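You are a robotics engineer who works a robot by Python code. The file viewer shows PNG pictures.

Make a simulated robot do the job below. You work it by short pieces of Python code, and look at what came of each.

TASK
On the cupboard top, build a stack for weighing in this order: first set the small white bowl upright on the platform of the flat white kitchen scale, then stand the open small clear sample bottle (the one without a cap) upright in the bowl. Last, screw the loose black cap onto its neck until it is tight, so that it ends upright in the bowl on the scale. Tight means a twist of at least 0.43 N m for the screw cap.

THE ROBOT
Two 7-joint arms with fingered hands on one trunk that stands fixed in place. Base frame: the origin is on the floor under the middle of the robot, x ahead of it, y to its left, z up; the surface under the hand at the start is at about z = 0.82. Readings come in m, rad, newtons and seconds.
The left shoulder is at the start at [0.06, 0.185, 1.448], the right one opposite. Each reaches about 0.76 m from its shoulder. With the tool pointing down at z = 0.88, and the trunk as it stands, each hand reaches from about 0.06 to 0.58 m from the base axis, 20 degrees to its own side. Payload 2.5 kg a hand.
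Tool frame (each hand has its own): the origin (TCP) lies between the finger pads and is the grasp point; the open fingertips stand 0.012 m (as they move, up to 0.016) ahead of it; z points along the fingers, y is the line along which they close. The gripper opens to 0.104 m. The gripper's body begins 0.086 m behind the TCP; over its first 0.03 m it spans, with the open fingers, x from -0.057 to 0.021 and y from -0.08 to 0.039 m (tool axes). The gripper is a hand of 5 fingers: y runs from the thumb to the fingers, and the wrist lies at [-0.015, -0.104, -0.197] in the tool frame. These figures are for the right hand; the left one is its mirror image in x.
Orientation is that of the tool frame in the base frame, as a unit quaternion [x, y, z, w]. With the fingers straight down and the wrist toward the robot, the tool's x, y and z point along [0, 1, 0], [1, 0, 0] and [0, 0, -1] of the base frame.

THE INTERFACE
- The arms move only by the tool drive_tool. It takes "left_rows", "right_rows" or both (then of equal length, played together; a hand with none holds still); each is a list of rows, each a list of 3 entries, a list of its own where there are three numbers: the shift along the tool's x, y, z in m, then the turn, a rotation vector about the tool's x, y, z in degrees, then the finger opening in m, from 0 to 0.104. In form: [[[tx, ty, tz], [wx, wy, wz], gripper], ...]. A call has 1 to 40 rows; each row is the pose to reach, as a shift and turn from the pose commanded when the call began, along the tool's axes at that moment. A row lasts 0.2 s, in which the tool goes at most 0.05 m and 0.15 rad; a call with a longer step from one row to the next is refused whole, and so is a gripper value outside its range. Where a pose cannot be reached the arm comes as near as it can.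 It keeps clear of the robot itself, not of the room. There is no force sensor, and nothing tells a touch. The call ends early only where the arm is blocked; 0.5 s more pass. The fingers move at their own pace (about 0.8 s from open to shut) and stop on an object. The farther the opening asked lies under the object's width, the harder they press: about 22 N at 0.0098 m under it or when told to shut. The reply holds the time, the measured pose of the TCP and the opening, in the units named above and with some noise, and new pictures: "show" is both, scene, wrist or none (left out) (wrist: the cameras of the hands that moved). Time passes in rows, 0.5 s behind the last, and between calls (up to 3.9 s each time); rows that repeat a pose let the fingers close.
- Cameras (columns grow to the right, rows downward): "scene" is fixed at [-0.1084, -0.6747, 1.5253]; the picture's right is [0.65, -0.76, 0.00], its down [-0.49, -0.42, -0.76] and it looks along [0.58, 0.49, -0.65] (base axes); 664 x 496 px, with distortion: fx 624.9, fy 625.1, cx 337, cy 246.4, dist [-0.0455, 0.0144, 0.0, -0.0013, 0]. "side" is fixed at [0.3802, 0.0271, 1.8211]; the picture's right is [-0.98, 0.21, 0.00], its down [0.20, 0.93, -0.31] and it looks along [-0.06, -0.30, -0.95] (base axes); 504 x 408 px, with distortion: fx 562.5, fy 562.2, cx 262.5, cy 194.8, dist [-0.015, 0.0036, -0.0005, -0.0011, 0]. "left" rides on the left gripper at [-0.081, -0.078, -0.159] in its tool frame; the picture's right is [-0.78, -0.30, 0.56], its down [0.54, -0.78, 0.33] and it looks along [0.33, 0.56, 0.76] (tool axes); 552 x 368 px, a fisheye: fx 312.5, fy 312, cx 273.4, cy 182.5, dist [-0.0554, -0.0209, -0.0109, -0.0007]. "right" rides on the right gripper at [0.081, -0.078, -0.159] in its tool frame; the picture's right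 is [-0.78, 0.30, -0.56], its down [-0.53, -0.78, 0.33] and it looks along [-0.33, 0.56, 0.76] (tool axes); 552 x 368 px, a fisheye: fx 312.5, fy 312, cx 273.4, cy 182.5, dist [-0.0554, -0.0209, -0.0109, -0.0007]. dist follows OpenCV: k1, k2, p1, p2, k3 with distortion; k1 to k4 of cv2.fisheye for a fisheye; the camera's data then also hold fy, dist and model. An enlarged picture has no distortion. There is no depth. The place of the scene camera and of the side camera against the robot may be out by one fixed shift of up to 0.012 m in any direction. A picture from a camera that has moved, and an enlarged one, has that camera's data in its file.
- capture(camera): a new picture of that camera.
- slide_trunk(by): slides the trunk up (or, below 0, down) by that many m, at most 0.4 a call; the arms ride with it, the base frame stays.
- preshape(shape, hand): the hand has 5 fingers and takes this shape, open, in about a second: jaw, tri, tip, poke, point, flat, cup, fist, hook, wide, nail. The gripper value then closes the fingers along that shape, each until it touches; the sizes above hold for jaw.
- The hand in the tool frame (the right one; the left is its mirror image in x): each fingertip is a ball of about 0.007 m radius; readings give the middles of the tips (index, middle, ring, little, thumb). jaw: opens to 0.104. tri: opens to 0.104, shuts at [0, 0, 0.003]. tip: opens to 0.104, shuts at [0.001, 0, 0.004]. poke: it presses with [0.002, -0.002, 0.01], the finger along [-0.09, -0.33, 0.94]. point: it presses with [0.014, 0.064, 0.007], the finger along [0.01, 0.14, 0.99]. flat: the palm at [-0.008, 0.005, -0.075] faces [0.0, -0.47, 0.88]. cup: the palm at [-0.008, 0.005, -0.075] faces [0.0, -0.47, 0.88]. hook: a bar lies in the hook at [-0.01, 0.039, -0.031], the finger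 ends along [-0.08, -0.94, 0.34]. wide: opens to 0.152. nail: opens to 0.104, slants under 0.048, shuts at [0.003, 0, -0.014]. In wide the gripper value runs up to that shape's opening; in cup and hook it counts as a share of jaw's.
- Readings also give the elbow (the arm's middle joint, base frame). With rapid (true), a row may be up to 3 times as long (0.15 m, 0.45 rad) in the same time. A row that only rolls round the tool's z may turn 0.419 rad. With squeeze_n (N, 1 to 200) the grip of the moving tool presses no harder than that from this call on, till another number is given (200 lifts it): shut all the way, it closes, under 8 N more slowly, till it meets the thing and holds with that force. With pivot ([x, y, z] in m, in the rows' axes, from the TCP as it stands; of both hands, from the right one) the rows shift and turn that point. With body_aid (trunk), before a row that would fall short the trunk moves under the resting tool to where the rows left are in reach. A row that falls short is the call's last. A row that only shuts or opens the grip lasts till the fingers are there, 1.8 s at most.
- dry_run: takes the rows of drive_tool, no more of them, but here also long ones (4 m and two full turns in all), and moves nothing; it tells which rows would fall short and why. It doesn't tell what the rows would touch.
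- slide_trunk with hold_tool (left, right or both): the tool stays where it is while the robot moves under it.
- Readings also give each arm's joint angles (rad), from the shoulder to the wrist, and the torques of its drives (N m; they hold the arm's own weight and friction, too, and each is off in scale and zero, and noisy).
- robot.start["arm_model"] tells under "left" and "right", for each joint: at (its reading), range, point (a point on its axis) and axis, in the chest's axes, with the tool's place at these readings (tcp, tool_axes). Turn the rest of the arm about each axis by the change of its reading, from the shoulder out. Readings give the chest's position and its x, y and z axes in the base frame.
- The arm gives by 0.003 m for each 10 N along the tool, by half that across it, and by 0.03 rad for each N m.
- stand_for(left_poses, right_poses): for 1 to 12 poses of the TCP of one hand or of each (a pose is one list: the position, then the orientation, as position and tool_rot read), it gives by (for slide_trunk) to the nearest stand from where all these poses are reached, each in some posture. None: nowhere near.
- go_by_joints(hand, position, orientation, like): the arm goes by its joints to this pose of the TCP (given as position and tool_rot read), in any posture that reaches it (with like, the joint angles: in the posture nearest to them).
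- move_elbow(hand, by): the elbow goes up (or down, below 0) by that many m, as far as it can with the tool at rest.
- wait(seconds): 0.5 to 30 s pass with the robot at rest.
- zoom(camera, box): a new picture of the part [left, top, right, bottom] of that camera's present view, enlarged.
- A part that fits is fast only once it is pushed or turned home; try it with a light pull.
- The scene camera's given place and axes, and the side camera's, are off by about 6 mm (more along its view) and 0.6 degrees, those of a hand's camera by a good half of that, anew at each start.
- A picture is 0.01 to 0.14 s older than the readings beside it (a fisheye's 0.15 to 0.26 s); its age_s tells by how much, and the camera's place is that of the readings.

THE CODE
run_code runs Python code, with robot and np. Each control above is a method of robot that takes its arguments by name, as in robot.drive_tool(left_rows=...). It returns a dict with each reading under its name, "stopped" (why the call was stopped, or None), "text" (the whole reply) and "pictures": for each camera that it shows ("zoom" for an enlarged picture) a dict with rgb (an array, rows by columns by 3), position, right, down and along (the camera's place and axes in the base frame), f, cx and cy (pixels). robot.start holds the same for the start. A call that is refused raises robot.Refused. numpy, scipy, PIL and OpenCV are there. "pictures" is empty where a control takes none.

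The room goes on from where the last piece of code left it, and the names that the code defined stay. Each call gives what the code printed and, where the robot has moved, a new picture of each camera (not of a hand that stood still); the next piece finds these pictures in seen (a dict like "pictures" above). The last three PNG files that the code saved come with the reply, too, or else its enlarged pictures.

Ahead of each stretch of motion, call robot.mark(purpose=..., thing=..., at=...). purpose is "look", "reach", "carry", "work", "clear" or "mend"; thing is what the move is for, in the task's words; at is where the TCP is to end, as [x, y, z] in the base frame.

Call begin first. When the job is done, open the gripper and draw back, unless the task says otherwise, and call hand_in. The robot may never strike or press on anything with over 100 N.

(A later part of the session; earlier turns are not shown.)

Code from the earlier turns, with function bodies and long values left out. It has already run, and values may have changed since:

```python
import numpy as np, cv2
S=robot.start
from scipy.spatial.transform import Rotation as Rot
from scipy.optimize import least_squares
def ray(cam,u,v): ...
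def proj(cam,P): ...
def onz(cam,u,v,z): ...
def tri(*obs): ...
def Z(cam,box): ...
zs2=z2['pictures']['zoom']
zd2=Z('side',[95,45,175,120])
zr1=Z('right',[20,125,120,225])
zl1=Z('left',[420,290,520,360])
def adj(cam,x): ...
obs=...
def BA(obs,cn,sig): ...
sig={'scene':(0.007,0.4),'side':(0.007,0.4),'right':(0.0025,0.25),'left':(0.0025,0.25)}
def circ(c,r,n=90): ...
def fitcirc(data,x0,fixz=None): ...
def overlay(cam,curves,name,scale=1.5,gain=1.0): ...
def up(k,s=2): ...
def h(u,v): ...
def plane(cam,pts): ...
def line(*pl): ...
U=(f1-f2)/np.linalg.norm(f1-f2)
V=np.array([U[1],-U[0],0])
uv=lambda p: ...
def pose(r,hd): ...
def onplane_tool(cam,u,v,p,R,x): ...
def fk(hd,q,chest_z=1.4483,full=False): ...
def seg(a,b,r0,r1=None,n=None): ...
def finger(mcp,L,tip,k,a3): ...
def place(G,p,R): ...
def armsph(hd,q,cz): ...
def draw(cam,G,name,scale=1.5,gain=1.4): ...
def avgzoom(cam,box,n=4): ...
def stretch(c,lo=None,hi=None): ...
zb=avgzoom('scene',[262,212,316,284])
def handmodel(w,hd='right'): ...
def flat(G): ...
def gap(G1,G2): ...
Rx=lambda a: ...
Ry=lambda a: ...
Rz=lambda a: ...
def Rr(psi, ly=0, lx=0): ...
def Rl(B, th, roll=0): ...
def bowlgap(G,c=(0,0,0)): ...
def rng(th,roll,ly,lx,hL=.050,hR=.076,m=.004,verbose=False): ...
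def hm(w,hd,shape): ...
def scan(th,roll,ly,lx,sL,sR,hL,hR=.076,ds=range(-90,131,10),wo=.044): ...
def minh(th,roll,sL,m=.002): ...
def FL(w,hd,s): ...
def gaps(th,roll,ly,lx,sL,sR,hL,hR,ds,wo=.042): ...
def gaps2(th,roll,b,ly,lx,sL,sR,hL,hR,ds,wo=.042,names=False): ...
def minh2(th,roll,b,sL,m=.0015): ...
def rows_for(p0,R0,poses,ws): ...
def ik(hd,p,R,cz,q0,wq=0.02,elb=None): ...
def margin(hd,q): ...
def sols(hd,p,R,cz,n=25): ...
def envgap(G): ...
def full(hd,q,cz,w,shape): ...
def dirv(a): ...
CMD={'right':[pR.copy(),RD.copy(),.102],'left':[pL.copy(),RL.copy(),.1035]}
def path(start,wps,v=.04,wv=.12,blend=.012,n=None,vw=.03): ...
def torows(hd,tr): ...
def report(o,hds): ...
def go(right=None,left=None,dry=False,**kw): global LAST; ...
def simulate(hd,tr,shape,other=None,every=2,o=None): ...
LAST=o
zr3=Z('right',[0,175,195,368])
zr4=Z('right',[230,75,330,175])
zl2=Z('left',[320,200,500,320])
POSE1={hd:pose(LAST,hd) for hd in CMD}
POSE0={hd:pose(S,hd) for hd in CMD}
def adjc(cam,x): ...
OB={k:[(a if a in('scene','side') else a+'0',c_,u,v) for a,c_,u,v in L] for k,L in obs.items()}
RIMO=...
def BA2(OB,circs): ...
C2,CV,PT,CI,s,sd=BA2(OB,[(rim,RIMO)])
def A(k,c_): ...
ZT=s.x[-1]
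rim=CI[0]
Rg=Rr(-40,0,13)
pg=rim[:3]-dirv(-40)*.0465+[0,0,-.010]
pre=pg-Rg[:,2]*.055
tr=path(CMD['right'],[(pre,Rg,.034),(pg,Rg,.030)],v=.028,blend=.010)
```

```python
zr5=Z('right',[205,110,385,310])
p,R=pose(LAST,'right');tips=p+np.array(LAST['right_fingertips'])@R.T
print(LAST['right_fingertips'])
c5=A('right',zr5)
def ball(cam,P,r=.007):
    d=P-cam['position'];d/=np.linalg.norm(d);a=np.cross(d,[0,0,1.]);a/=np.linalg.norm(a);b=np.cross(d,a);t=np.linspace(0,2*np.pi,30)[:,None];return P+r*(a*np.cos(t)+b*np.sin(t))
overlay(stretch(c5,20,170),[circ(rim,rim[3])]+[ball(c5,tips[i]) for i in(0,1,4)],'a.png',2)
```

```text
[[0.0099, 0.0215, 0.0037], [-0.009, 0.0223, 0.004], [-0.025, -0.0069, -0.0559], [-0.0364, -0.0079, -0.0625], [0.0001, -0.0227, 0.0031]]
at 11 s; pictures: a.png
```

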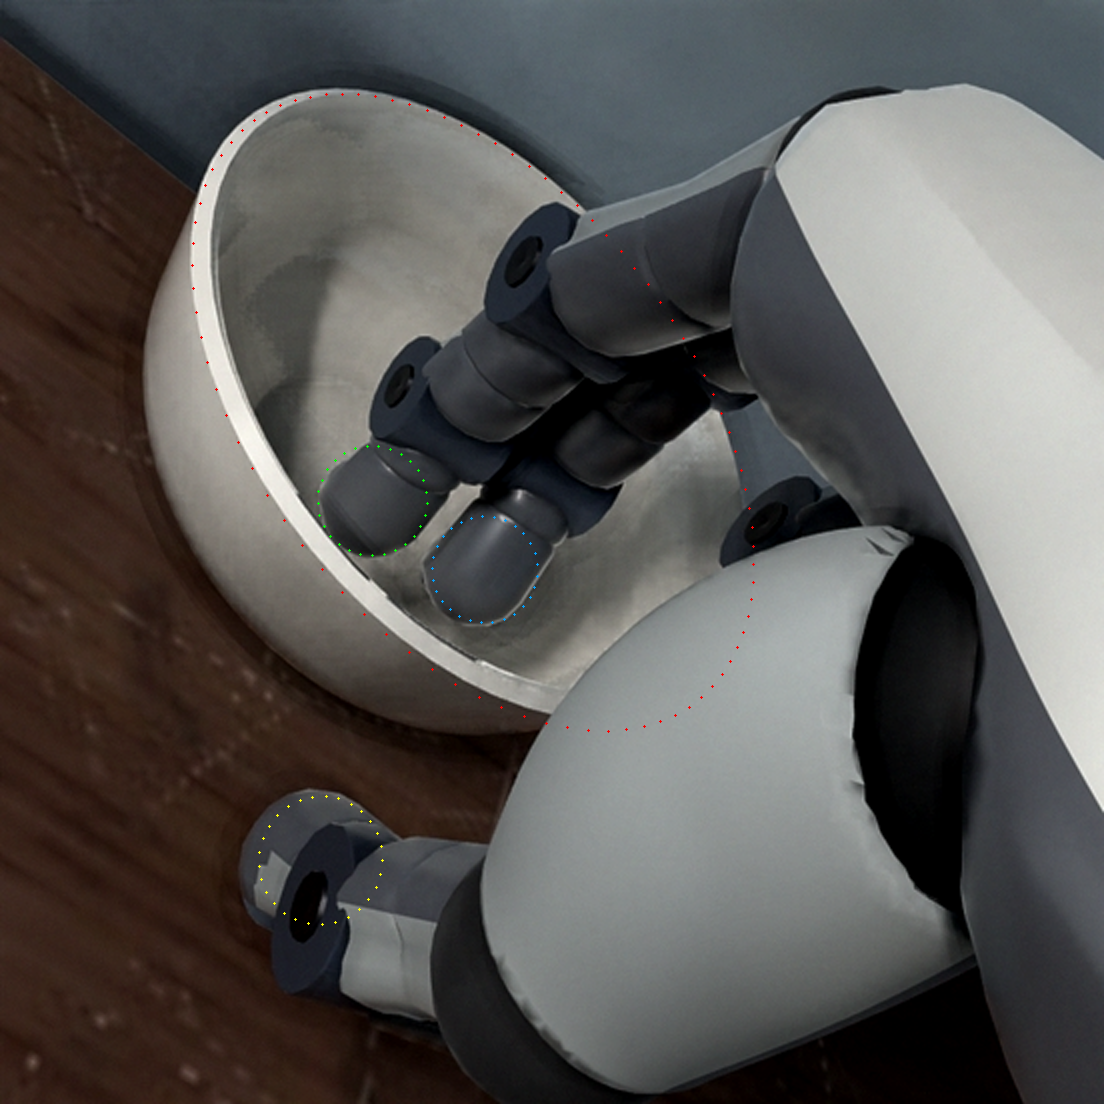

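```python
robot.mark(purpose='reach',thing='small white bowl',at=[float(x) for x in pg])
o=go(right=[(pg,Rg,0.0),(pg,Rg,0.0)])
print(o['right_fingertips'])
zr6=Z('right',[205,110,385,310]);P6=pose(o,'right')
overlay(stretch(A('right',zr6),20,170),[circ(rim,rim[3])],'a.png',1.5)
```

```text
right p [ 0.4714 -0.5208  0.8531] err mm [ 2.1  0.5 -0.1] rot err deg [-0.09  0.08  0.12] w 0.0
   q [ 0.717  1.356 -1.171  1.473  0.429 -0.714  1.466] tau [ 5.54  4.73  3.95  1.04 -0.31  0.2   0.06] elbow [0.1154, -0.4454, 1.1389]
t 12.6 stopped None chest [-0.001, 0.0009, 1.189]
["right joints allow a turn about the tool's z of: [1.745, -0.349]"]
[[0.0119, 0.0031, 0.0028], [-0.0097, 0.0055, 0.004], [-0.0249, -0.0063, -0.0584], [-0.0357, -0.0081, -0.0647], [-0.0001, -0.0112, 0.0036]]
at 13 s; pictures: scene, right, side, a.png
```

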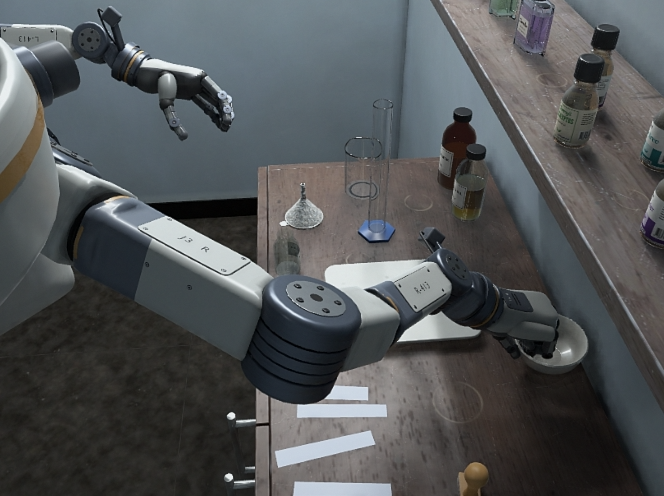

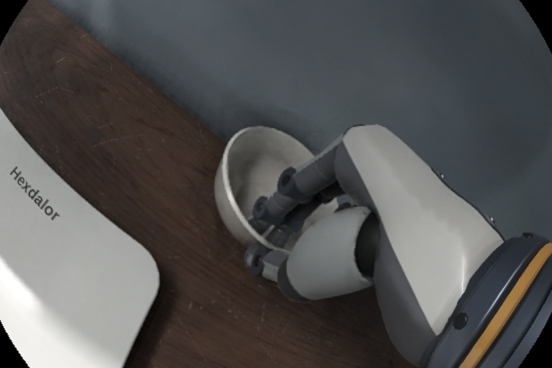

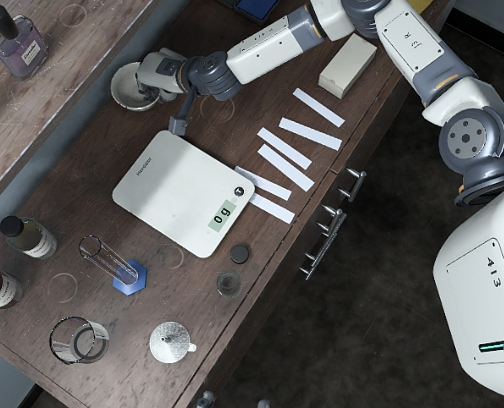

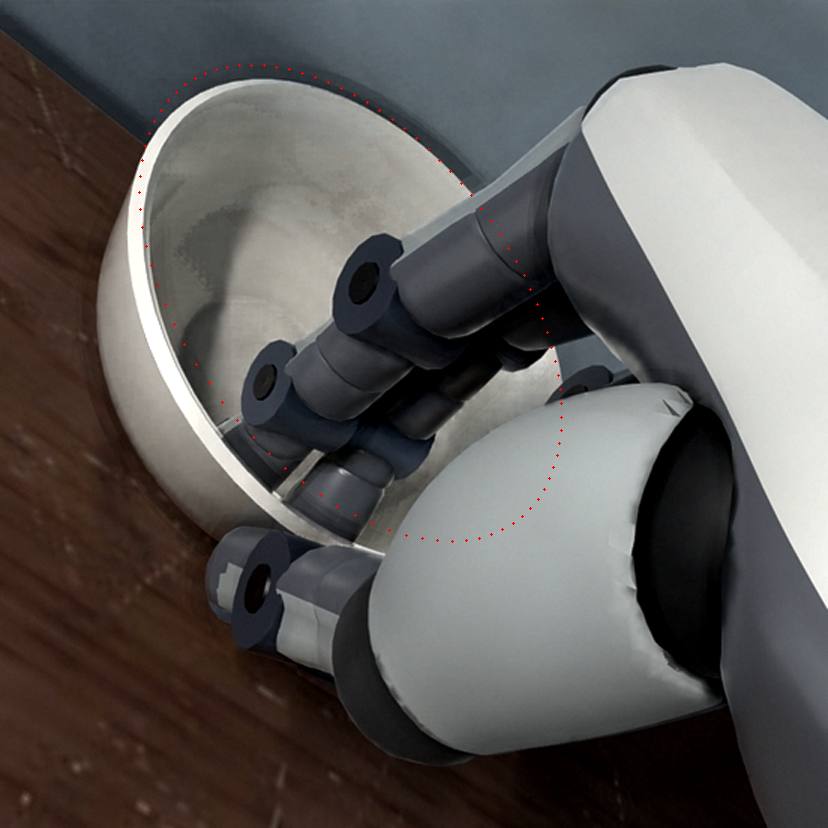

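```python
ZS=0.8398
CEN=U*0.091+V*0.553
Rp=Rr(-32,0,13);pp=CEN-dirv(-32)*.0425+[0,0,pg[2]+(ZS-ZT)]
robot.mark(purpose='carry',thing='small white bowl',at=[float(x) for x in pp])
tr=path(CMD['right'],[(pg+[0,0,.05]-V*.012,Rg,0),(pp+[0,0,.035]-U*.02+V*.02,Rp,0),(pp+[0,0,.018],Rp,0)],v=.028,blend=.012)
print(len(tr),np.array([t[0] for t in tr]))
o=go(right=tr)
print(o['right_fingertips'])
zr7=Z('right',[205,110,385,310]);P7=pose(o,'right')
zd7=Z('side',[130,135,240,235]);zl7=Z('left',[345,140,455,240])
```

```text
13 [[ 0.4684 -0.5204  0.8583]
 [ 0.466  -0.518   0.8723]
 [ 0.4621 -0.5128  0.8934]
 [ 0.4567 -0.4952  0.9032]
 [ 0.4506 -0.4701  0.904 ]
 [ 0.4445 -0.4447  0.9046]
 [ 0.4385 -0.4192  0.9051]
 [ 0.4324 -0.3938  0.9056]
 [ 0.4263 -0.3683  0.9061]
 [ 0.4206 -0.343   0.9057]
 [ 0.4184 -0.3221  0.8992]
 [ 0.4182 -0.3099  0.8923]
 [ 0.4182 -0.3057  0.8897]]
right p [ 0.4193 -0.3046  0.8892] err mm [ 1.1  1.1 -0.5] rot err deg [ 0.17  0.2  -0.12] w 0.0
   q [ 0.764  1.279 -1.244  2.239  0.229 -1.403  1.71 ] tau [ 6.01  4.21  4.58  1.53 -1.06 -0.07  0.02] elbow [0.1314, -0.4354, 1.1221]
t 15.7 stopped None chest [0.0001, 0.0002, 1.186]
["right joints allow a turn about the tool's z of: [1.396, -0.873]"]
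[[0.0077, 0.0064, 0.0037], [-0.0099, 0.0039, 0.0039], [-0.0252, -0.0037, -0.0663], [-0.0367, -0.0055, -0.0714], [0.0022, -0.0092, 0.0033]]
at 16 s; pictures: scene, right, side, 041_zoom.png, 042_zoom.png, 043_zoom.png
```

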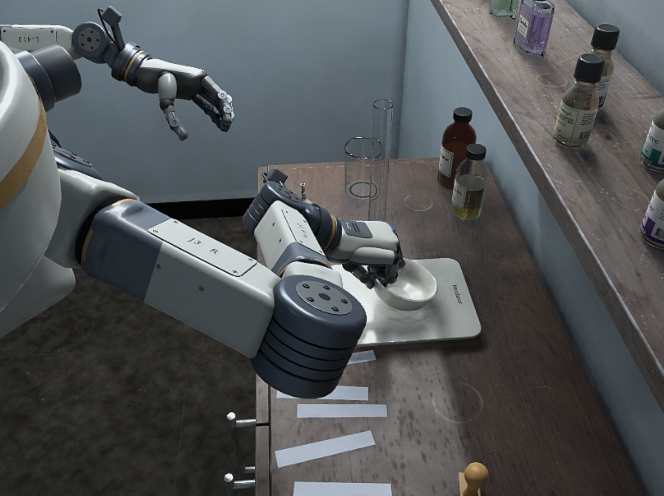

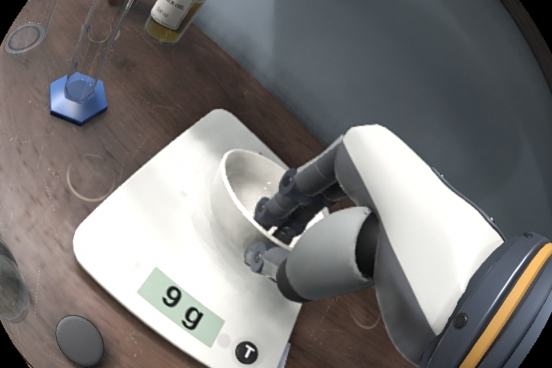

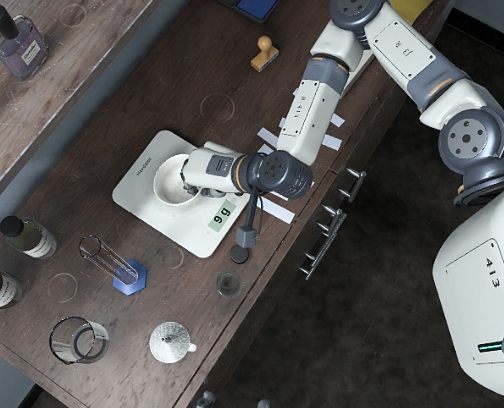

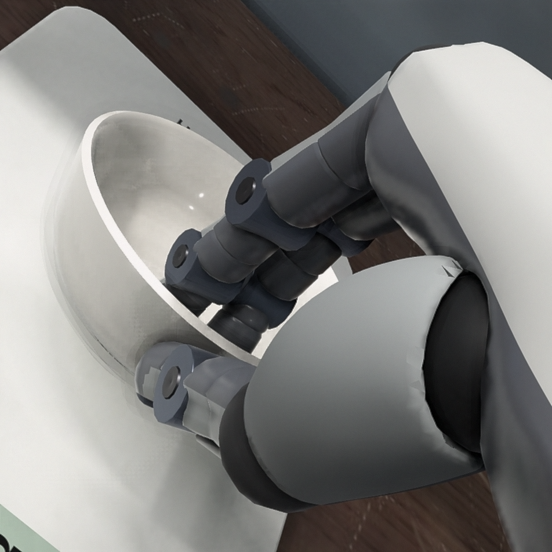

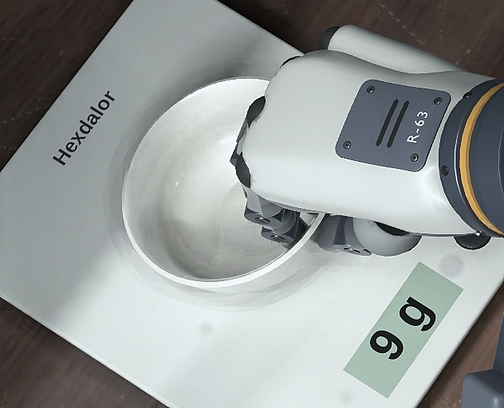

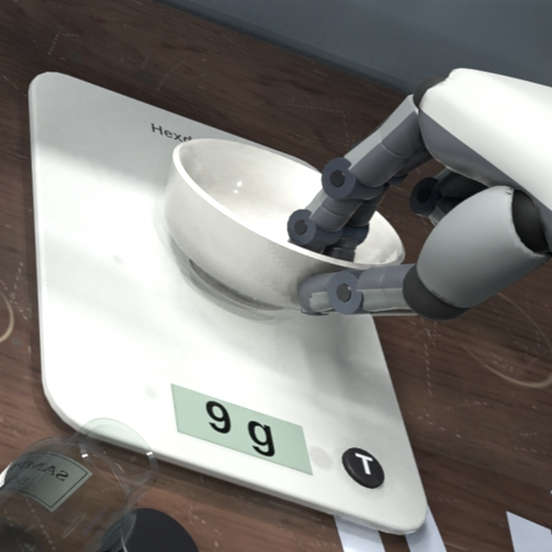

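```python
def circ3(x,r,n=90):
    Rm=Rot.from_rotvec([x[3],x[4],0]).as_matrix();t=np.linspace(0,2*np.pi,n);return x[:3]+np.c_[r*np.cos(t),r*np.sin(t),0*t]@Rm.T
def fitcirc3(data,x0,r):
    def res(x):
        Rm=Rot.from_rotvec([x[3],x[4],0]).as_matrix();n=Rm[:,2];out=[]
        for cam,pts in data:
            for u,v in pts:
                o_,d=ray(cam,u,v);p=o_+d*((x[:3]-o_)@n)/(d@n);out.append(np.linalg.norm(p-x[:3])-r)
        return np.array(out)
    s=least_squares(res,x0,x_scale=[1,1,1,20,20]);return s.x,np.sqrt(np.mean(s.fun**2))
x,e=fitcirc3([(A('right',zr7),[(82,160),(92,122),(125,110),(180,122),(240,156),(100,225),(150,285),(200,331),(250,362)]),
(A('side',zd7),[(122,190),(140,135),(185,92),(240,76),(135,248),(200,286),(260,275),(305,238)]),
(A('left1',zl7),[(172,155),(195,139),(250,144),(310,168),(395,228),(404,255),(350,267),(280,250),(210,207)])],np.r_[CEN[:2],.885,0,0],.0496)
print(x[:3],np.degrees(x[3:]),e,'tilt about the pinch tangent',np.degrees(np.r_[x[3:],0]@dirv(58)),'side',np.degrees(np.r_[x[3:],0]@dirv(-32)))
overlay(A('right',zr7),[circ3(x,.0496)],'a.png');overlay(A('left1',zl7),[circ3(x,.0496)],'b.png');overlay(A('side',zd7),[circ3(x,.0496)],'c.png')
```

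```text
[ 0.4531 -0.3331  0.8837] [ 6.2714 13.6273] 0.0010982486537258283 tilt about the pinch tangent 14.879895114991973 side -1.9029095908684497
at 16 s; pictures: a.png, b.png, c.png
```

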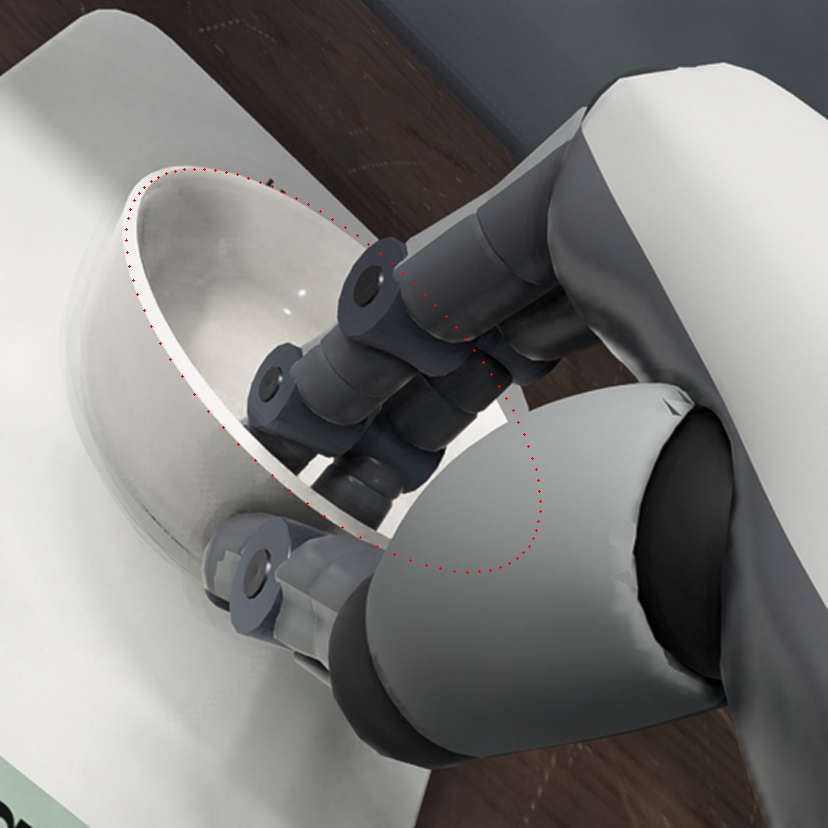

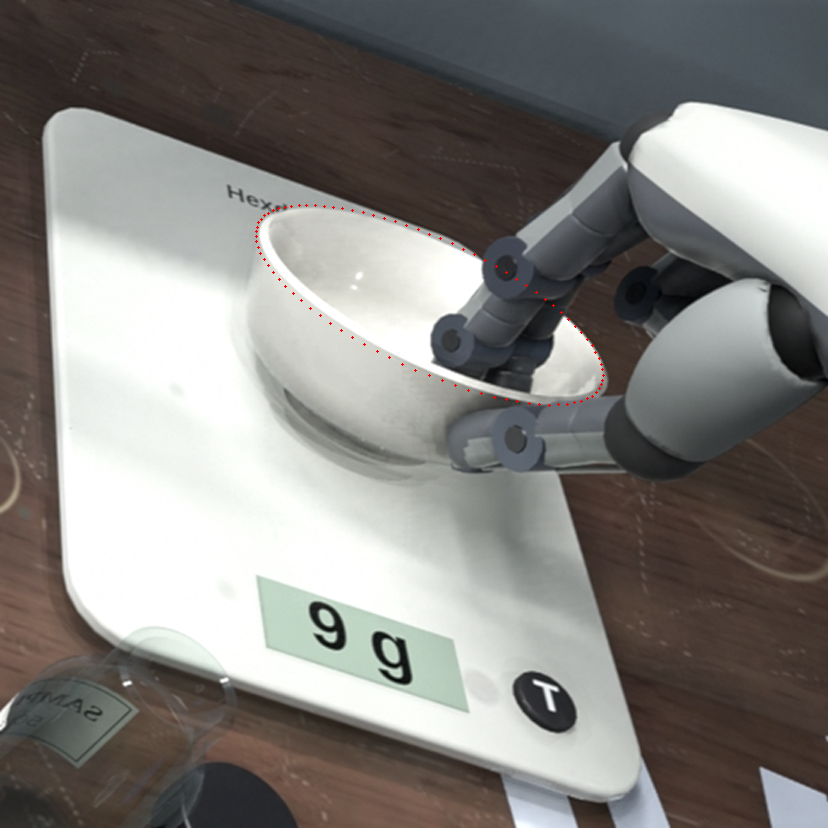

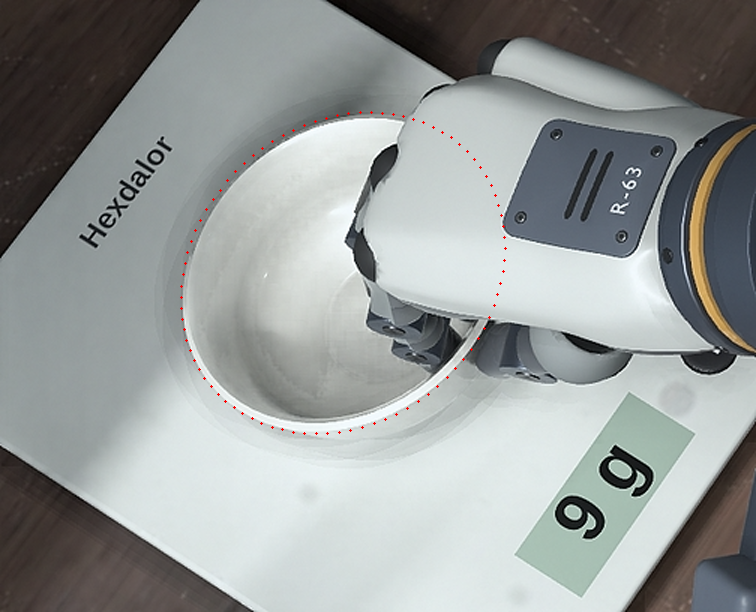

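```python
Rt=Rot.from_rotvec([x[3],x[4],0]).as_matrix()
piv=x[:3]+Rt@(dirv(-32)*.022+[0,0,-.042]);piv[2]=ZS
p1=piv+Rt.T@(CMD['right'][0]-piv);print(piv,p1,piv+Rt.T@(x[:3]-piv))
R1=Rr(-32,0,23)
robot.mark(purpose='carry',thing='small white bowl',at=[float(v) for v in p1])
o=go(right=path(CMD['right'],[(p1+[0,0,-.0005],R1,0)],n=6))
zr8=Z('right',[120,110,350,340]);zl8=Z('left',[345,140,455,240])
```

```text
[ 0.4612 -0.3399  0.8398] [ 0.4081 -0.301   0.8742] [ 0.4431 -0.3285  0.8796]
right p [ 0.4091 -0.3     0.8726] err mm [ 1.   1.  -1.1] rot err deg [ 0.06  0.25 -0.08] w 0.0
   q [ 0.637  1.229 -1.337  2.26  -0.134 -1.496  1.868] tau [ 5.52  3.31  3.77  2.37 -0.8  -0.28 -0.06] elbow [0.1298, -0.4323, 1.1014]
t 17.4 stopped None chest [0.0001, 0.0002, 1.186]
["right joints allow a turn about the tool's z of: [0.698, -1.047]"]
at 17 s; pictures: scene, right, side, 046_zoom.png, 047_zoom.png
```

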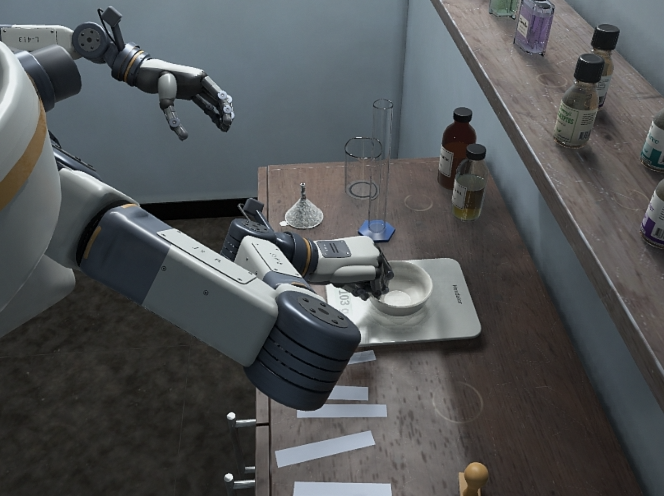

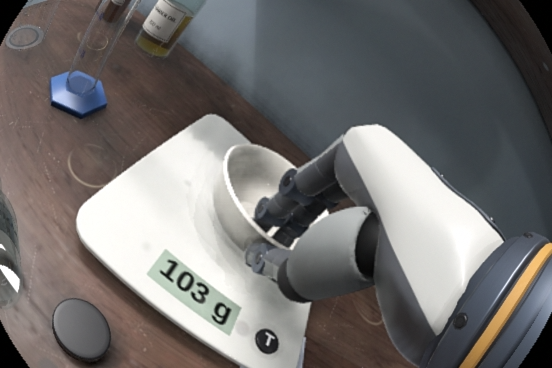

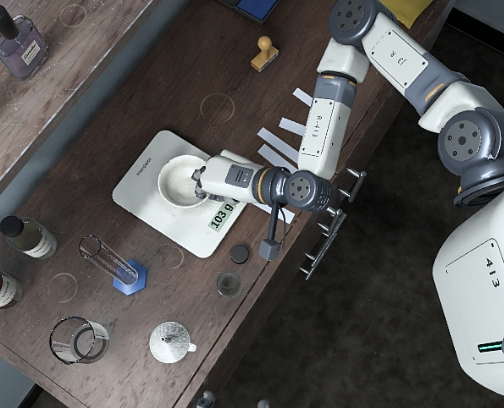

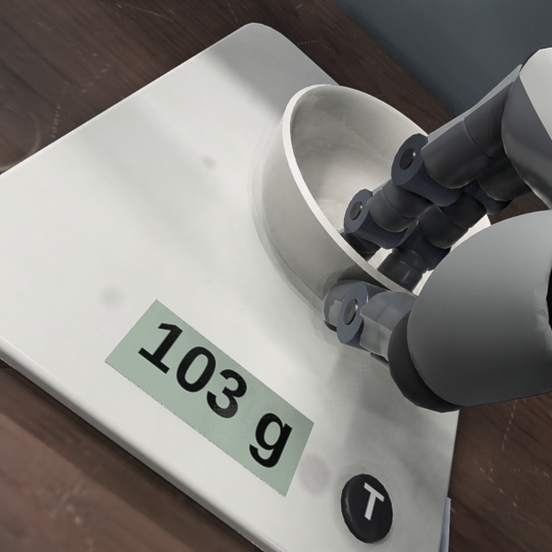

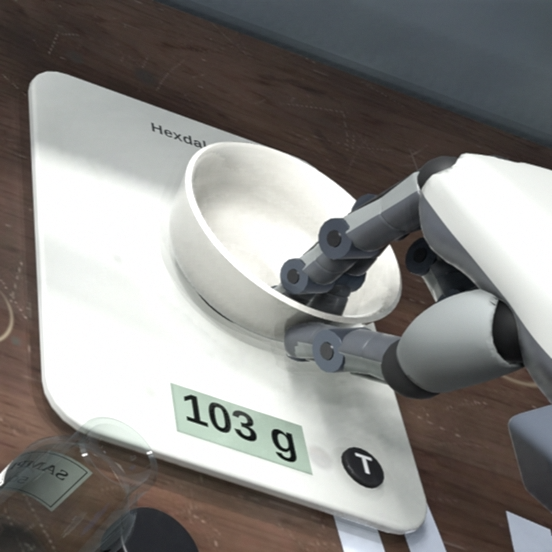

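```python
zd9=avgzoom('side',[205,238,265,302],3);zl9=avgzoom('left',[325,222,395,282],3)
CMDbottle0=np.array([0.4015,-0.1385])
def botcurves(c,z0,prof=((0.002,.021),(.053,.021),(.078,.0135))):return [circ([c[0],c[1],z0+hh],rr,50) for hh,rr in prof]
overlay(stretch(A('side',zd9),30,170),botcurves(CMDbottle0,ZT),'a.png',2)
overlay(stretch(A('left1',zl9),10,200),botcurves(CMDbottle0,ZT),'b.png',2)
overlay(stretch(A('scene',zb),30,130),botcurves(CMDbottle0,ZT),'c.png',1.5)
```

```text
at 17 s; pictures: a.png, b.png, c.png
```

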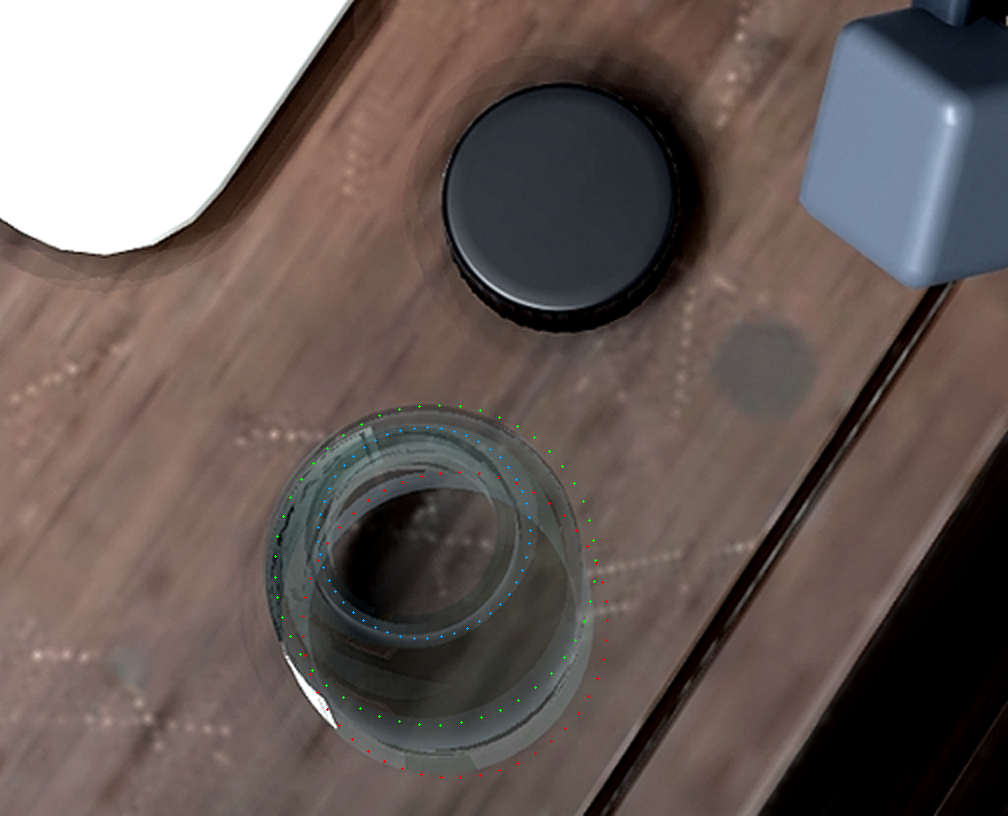

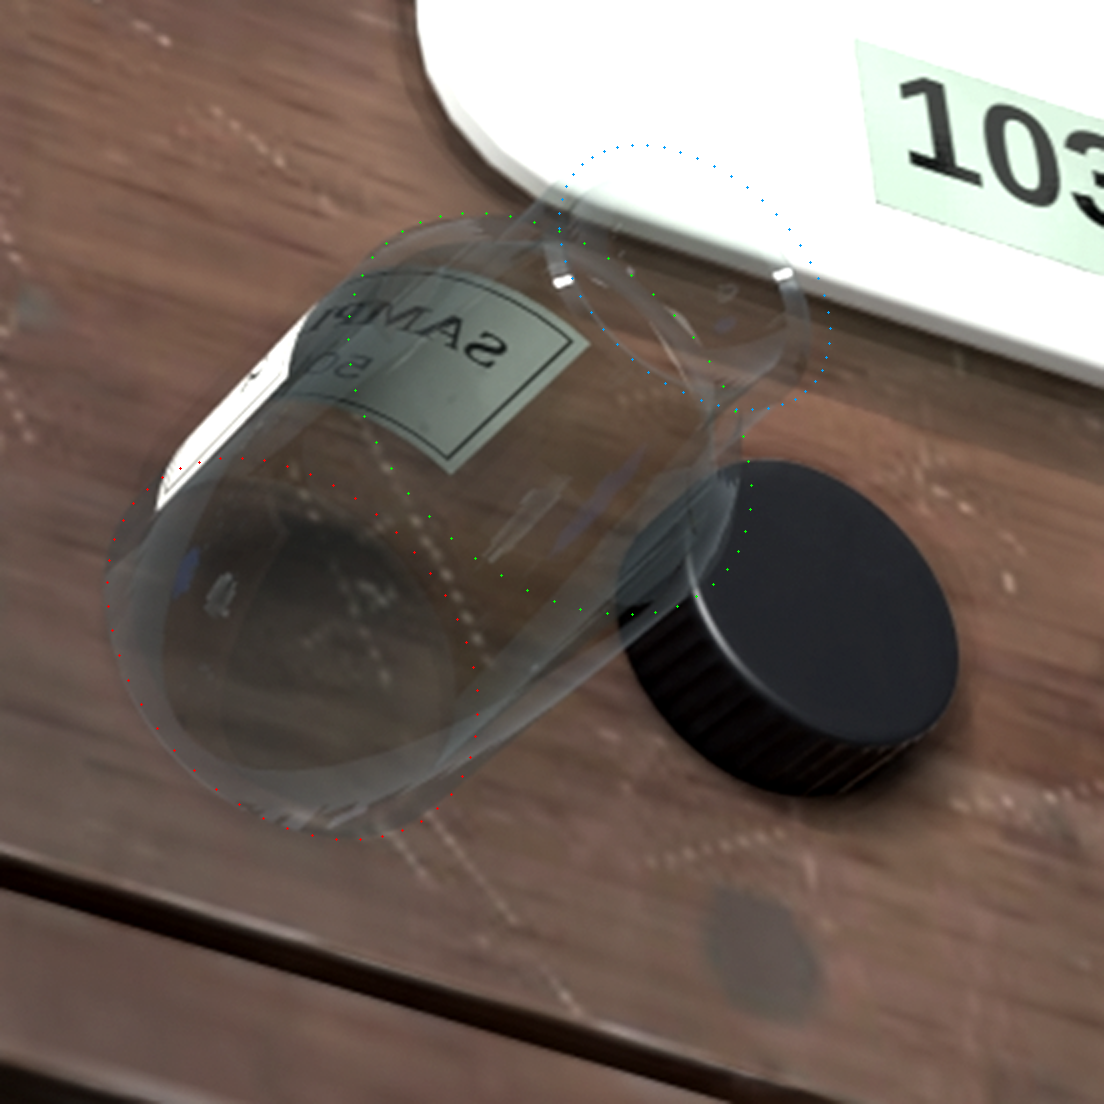

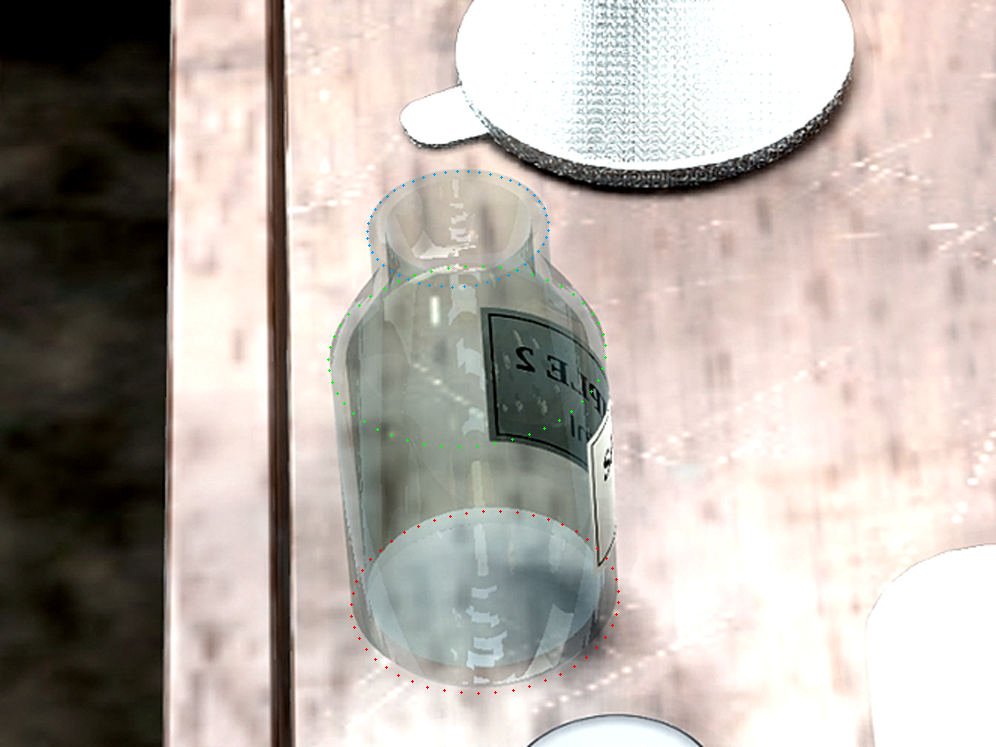

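```python
BOT=np.array([.4025,-.1380,0]);HB=.0765
p0,R0,_=CMD['right']
robot.mark(purpose='clear',thing='small white bowl',at=[float(v) for v in p0+[0,0,.05]])
Rb=Rr(-5);pb=BOT+[0,0,ZT+HB-.0062+.0035]
up=p0+[0,0,.048]-dirv(-32)*.010
tr=[(p0,R0,.026)]+path((p0,R0,.026),[(up,Rr(-30,0,19),.03),(pb+[0,0,.042],Rb,.048),(pb,Rb,.046)],v=.03,blend=.009)
simulate('right',tr,'tri',other=full('left',LAST['left_joint angles'],1.186,.06,'tri'),every=2)
o=go(right=tr[:1])
robot.mark(purpose='reach',thing='open sample bottle',at=[float(v) for v in pb])
o=go(right=tr[1:])
zr10=avgzoom('right',[205,140,365,330],2)
p,R=pose(LAST,'right');tips=p+np.array(LAST['right_fingertips'])@R.T;print(LAST['right_fingertips'])
c5=A('right',zr10)
overlay(stretch(c5,20,170),botcurves(BOT,ZT,((.002,.0207),(.052,.0207),(HB,.0135)))+[ball(c5,tips[i]) for i in(0,1,4)],'a.png',2)
```

```text
0 [ 0.408 -0.301  0.874] 0.0 [ 0.64  1.23 -1.34  2.27 -0.14 -1.5   1.87] shelf 0.168 fore wall 0.248 table 0.034 thumb idx-cyl 0.156 (np.float64(0.1882550559660391), 'cam', 'thumb')
2 [ 0.404 -0.299  0.895] 0.0 [ 0.68  1.28 -1.3   2.34 -0.04 -1.5   1.82] shelf 0.164 fore wall 0.251 table 0.055 thumb idx-cyl 0.157 (np.float64(0.19032957431125044), 'cam', 'thumb')
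4 [ 0.4   -0.272  0.924] 0.0 [ 0.78  1.3  -1.23  2.43  0.18 -1.51  1.67] shelf 0.157 fore wall 0.269 table 0.086 thumb idx-cyl 0.142 (np.float64(0.18497486188931225), 'cam', 'thumb')
6 [ 0.401 -0.22   0.929] 0.0 [ 0.86  1.17 -1.2   2.43  0.36 -1.56  1.52] shelf 0.150 fore wall 0.300 table 0.093 thumb idx-cyl 0.113 (np.float64(0.16046542271472097), 'cam', 'thumb')
8 [ 0.402 -0.168  0.934] 0.0 [ 0.95  1.01 -1.18  2.38  0.54 -1.6   1.39] shelf 0.145 fore wall 0.319 table 0.101 thumb mid-cyl 0.099 (np.float64(0.13714810340474212), 'cam', 'thumb')
10 [ 0.402 -0.138  0.916] 0.0 [ 0.94  0.92 -1.21  2.31  0.56 -1.56  1.34] shelf 0.151 fore wall 0.319 table 0.084 mid idx-funnel 0.085 (np.float64(0.1141728524254556), 'cam', 'thumb')
12 [ 0.402 -0.138  0.895] 0.0001 [ 0.9   0.91 -1.24  2.28  0.5  -1.51  1.36] shelf 0.157 fore wall 0.323 table 0.063 mid idx-funnel 0.076 (np.float64(0.10443808177745467), 'cam', 'thumb')
right p [ 0.4091 -0.2999  0.8726] err mm [ 1.   1.1 -1.1] rot err deg [ 0.06  0.25 -0.08] w 0.0264
   q [ 0.637  1.229 -1.335  2.26  -0.133 -1.496  1.866] tau [ 5.57  3.72  3.83  2.48 -0.96 -0.29  0.  ] elbow [0.13, -0.4343, 1.1006]
t 18.9 stopped None chest [0.0001, 0.0002, 1.186]
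["right joints allow a turn about the tool's z of: [0.698, -1.047]"]
right p [ 0.4037 -0.1369  0.8938] err mm [ 1.2  1.1 -1.2] rot err deg [ 0.    0.   -0.19] w 0.0466
   q [ 0.864  0.902 -1.222  2.265  0.473 -1.515  1.346] tau [ 7.81  2.07  4.36  2.46 -0.65  0.21 -0.02] elbow [0.2001, -0.3836, 1.0773]
t 21.7 stopped None chest [0.0007, -0.0002, 1.1888]
["right joints allow a turn about the tool's z of: [1.571, -4.189]"]
[[0.0085, 0.0295, 0.0035], [-0.0083, 0.0312, 0.0036], [-0.0248, -0.0065, -0.0547], [-0.036, -0.0084, -0.0613], [0.0003, -0.0311, 0.0027]]
at 22 s; pictures: scene, right, side, a.png
```

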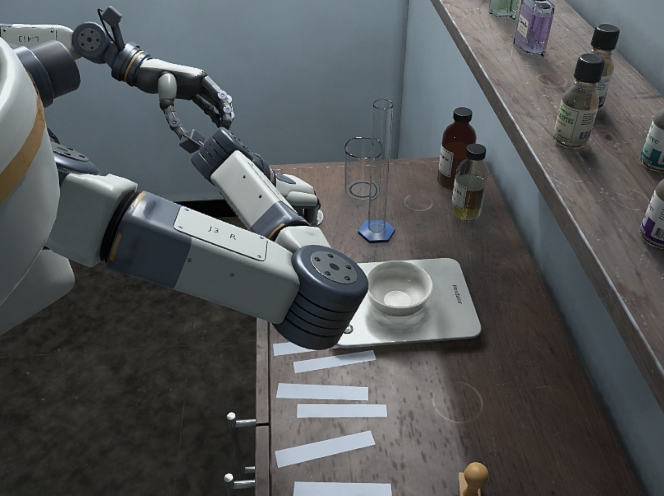

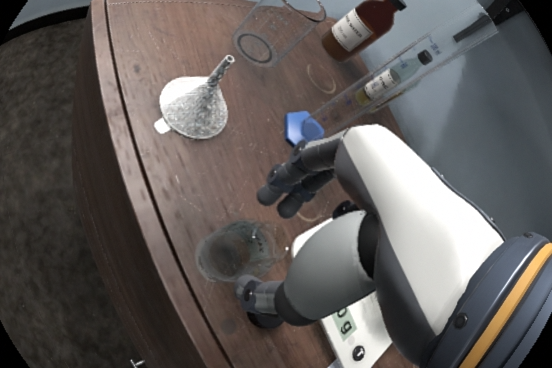

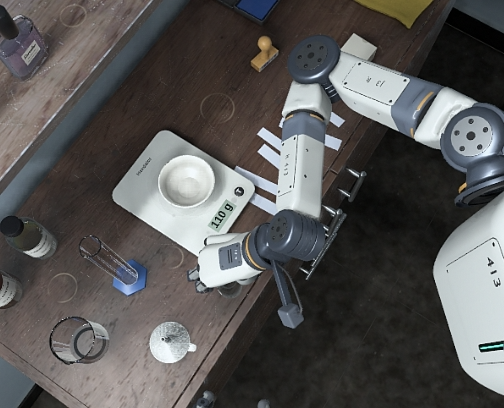

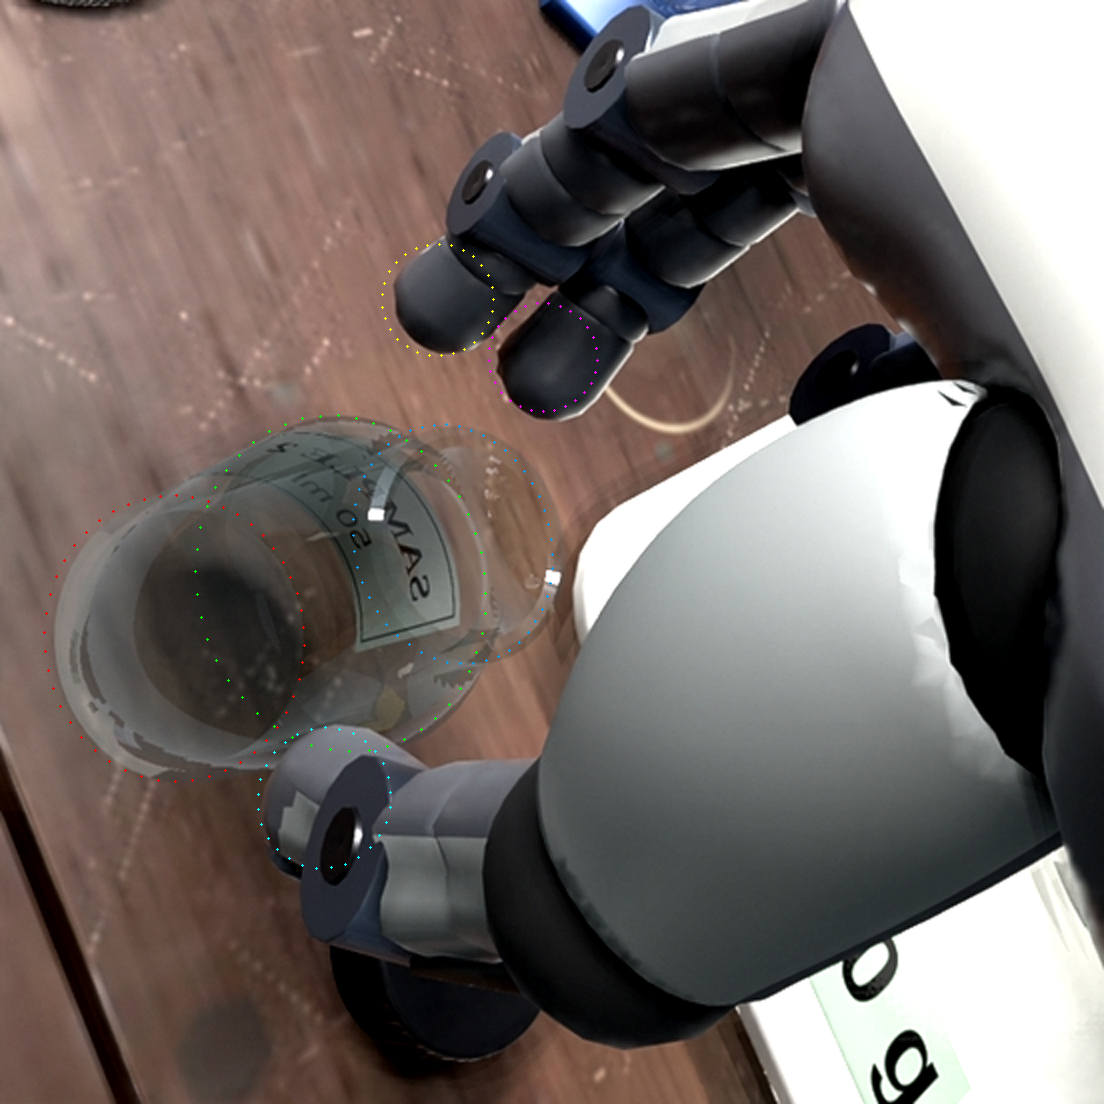

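```python
zd11=Z('side',[148,145,224,215]);zs11=Z('scene',[355,250,445,325]);zl11=Z('left',[365,145,445,220])
def st2(c,name,s=1.5):
    overlay(stretch(c,90,250),[],name,s)
st2(zd11,'a.png',2);st2(zs11,'b.png',1.5);st2(zl11,'c.png',1.5)
robot.mark(purpose='reach',thing='open sample bottle',at=[float(v) for v in pb])
o=go(right=[(pb,Rb,0.0)],squeeze_n=10)
print(o['right_fingertips'])
```

```text
right p [ 0.4038 -0.137   0.8943] err mm [ 1.3  1.  -0.7] rot err deg [ 0.    0.   -0.19] w 0.0183
   q [ 0.866  0.902 -1.222  2.267  0.473 -1.515  1.346] tau [ 7.61  1.32  4.18  2.4  -0.61  0.1   0.  ] elbow [0.2001, -0.3836, 1.0773]
t 23.6 stopped None chest [0.0007, -0.0002, 1.1888]
["right joints allow a turn about the tool's z of: [1.571, -4.189]"]
[[0.009, 0.0141, 0.0035], [-0.0075, 0.016, 0.0041], [-0.0253, -0.0072, -0.06], [-0.0365, -0.0078, -0.0655], [0.0003, -0.0192, 0.0032]]
at 24 s; pictures: scene, right, side, a.png, b.png, c.png
```

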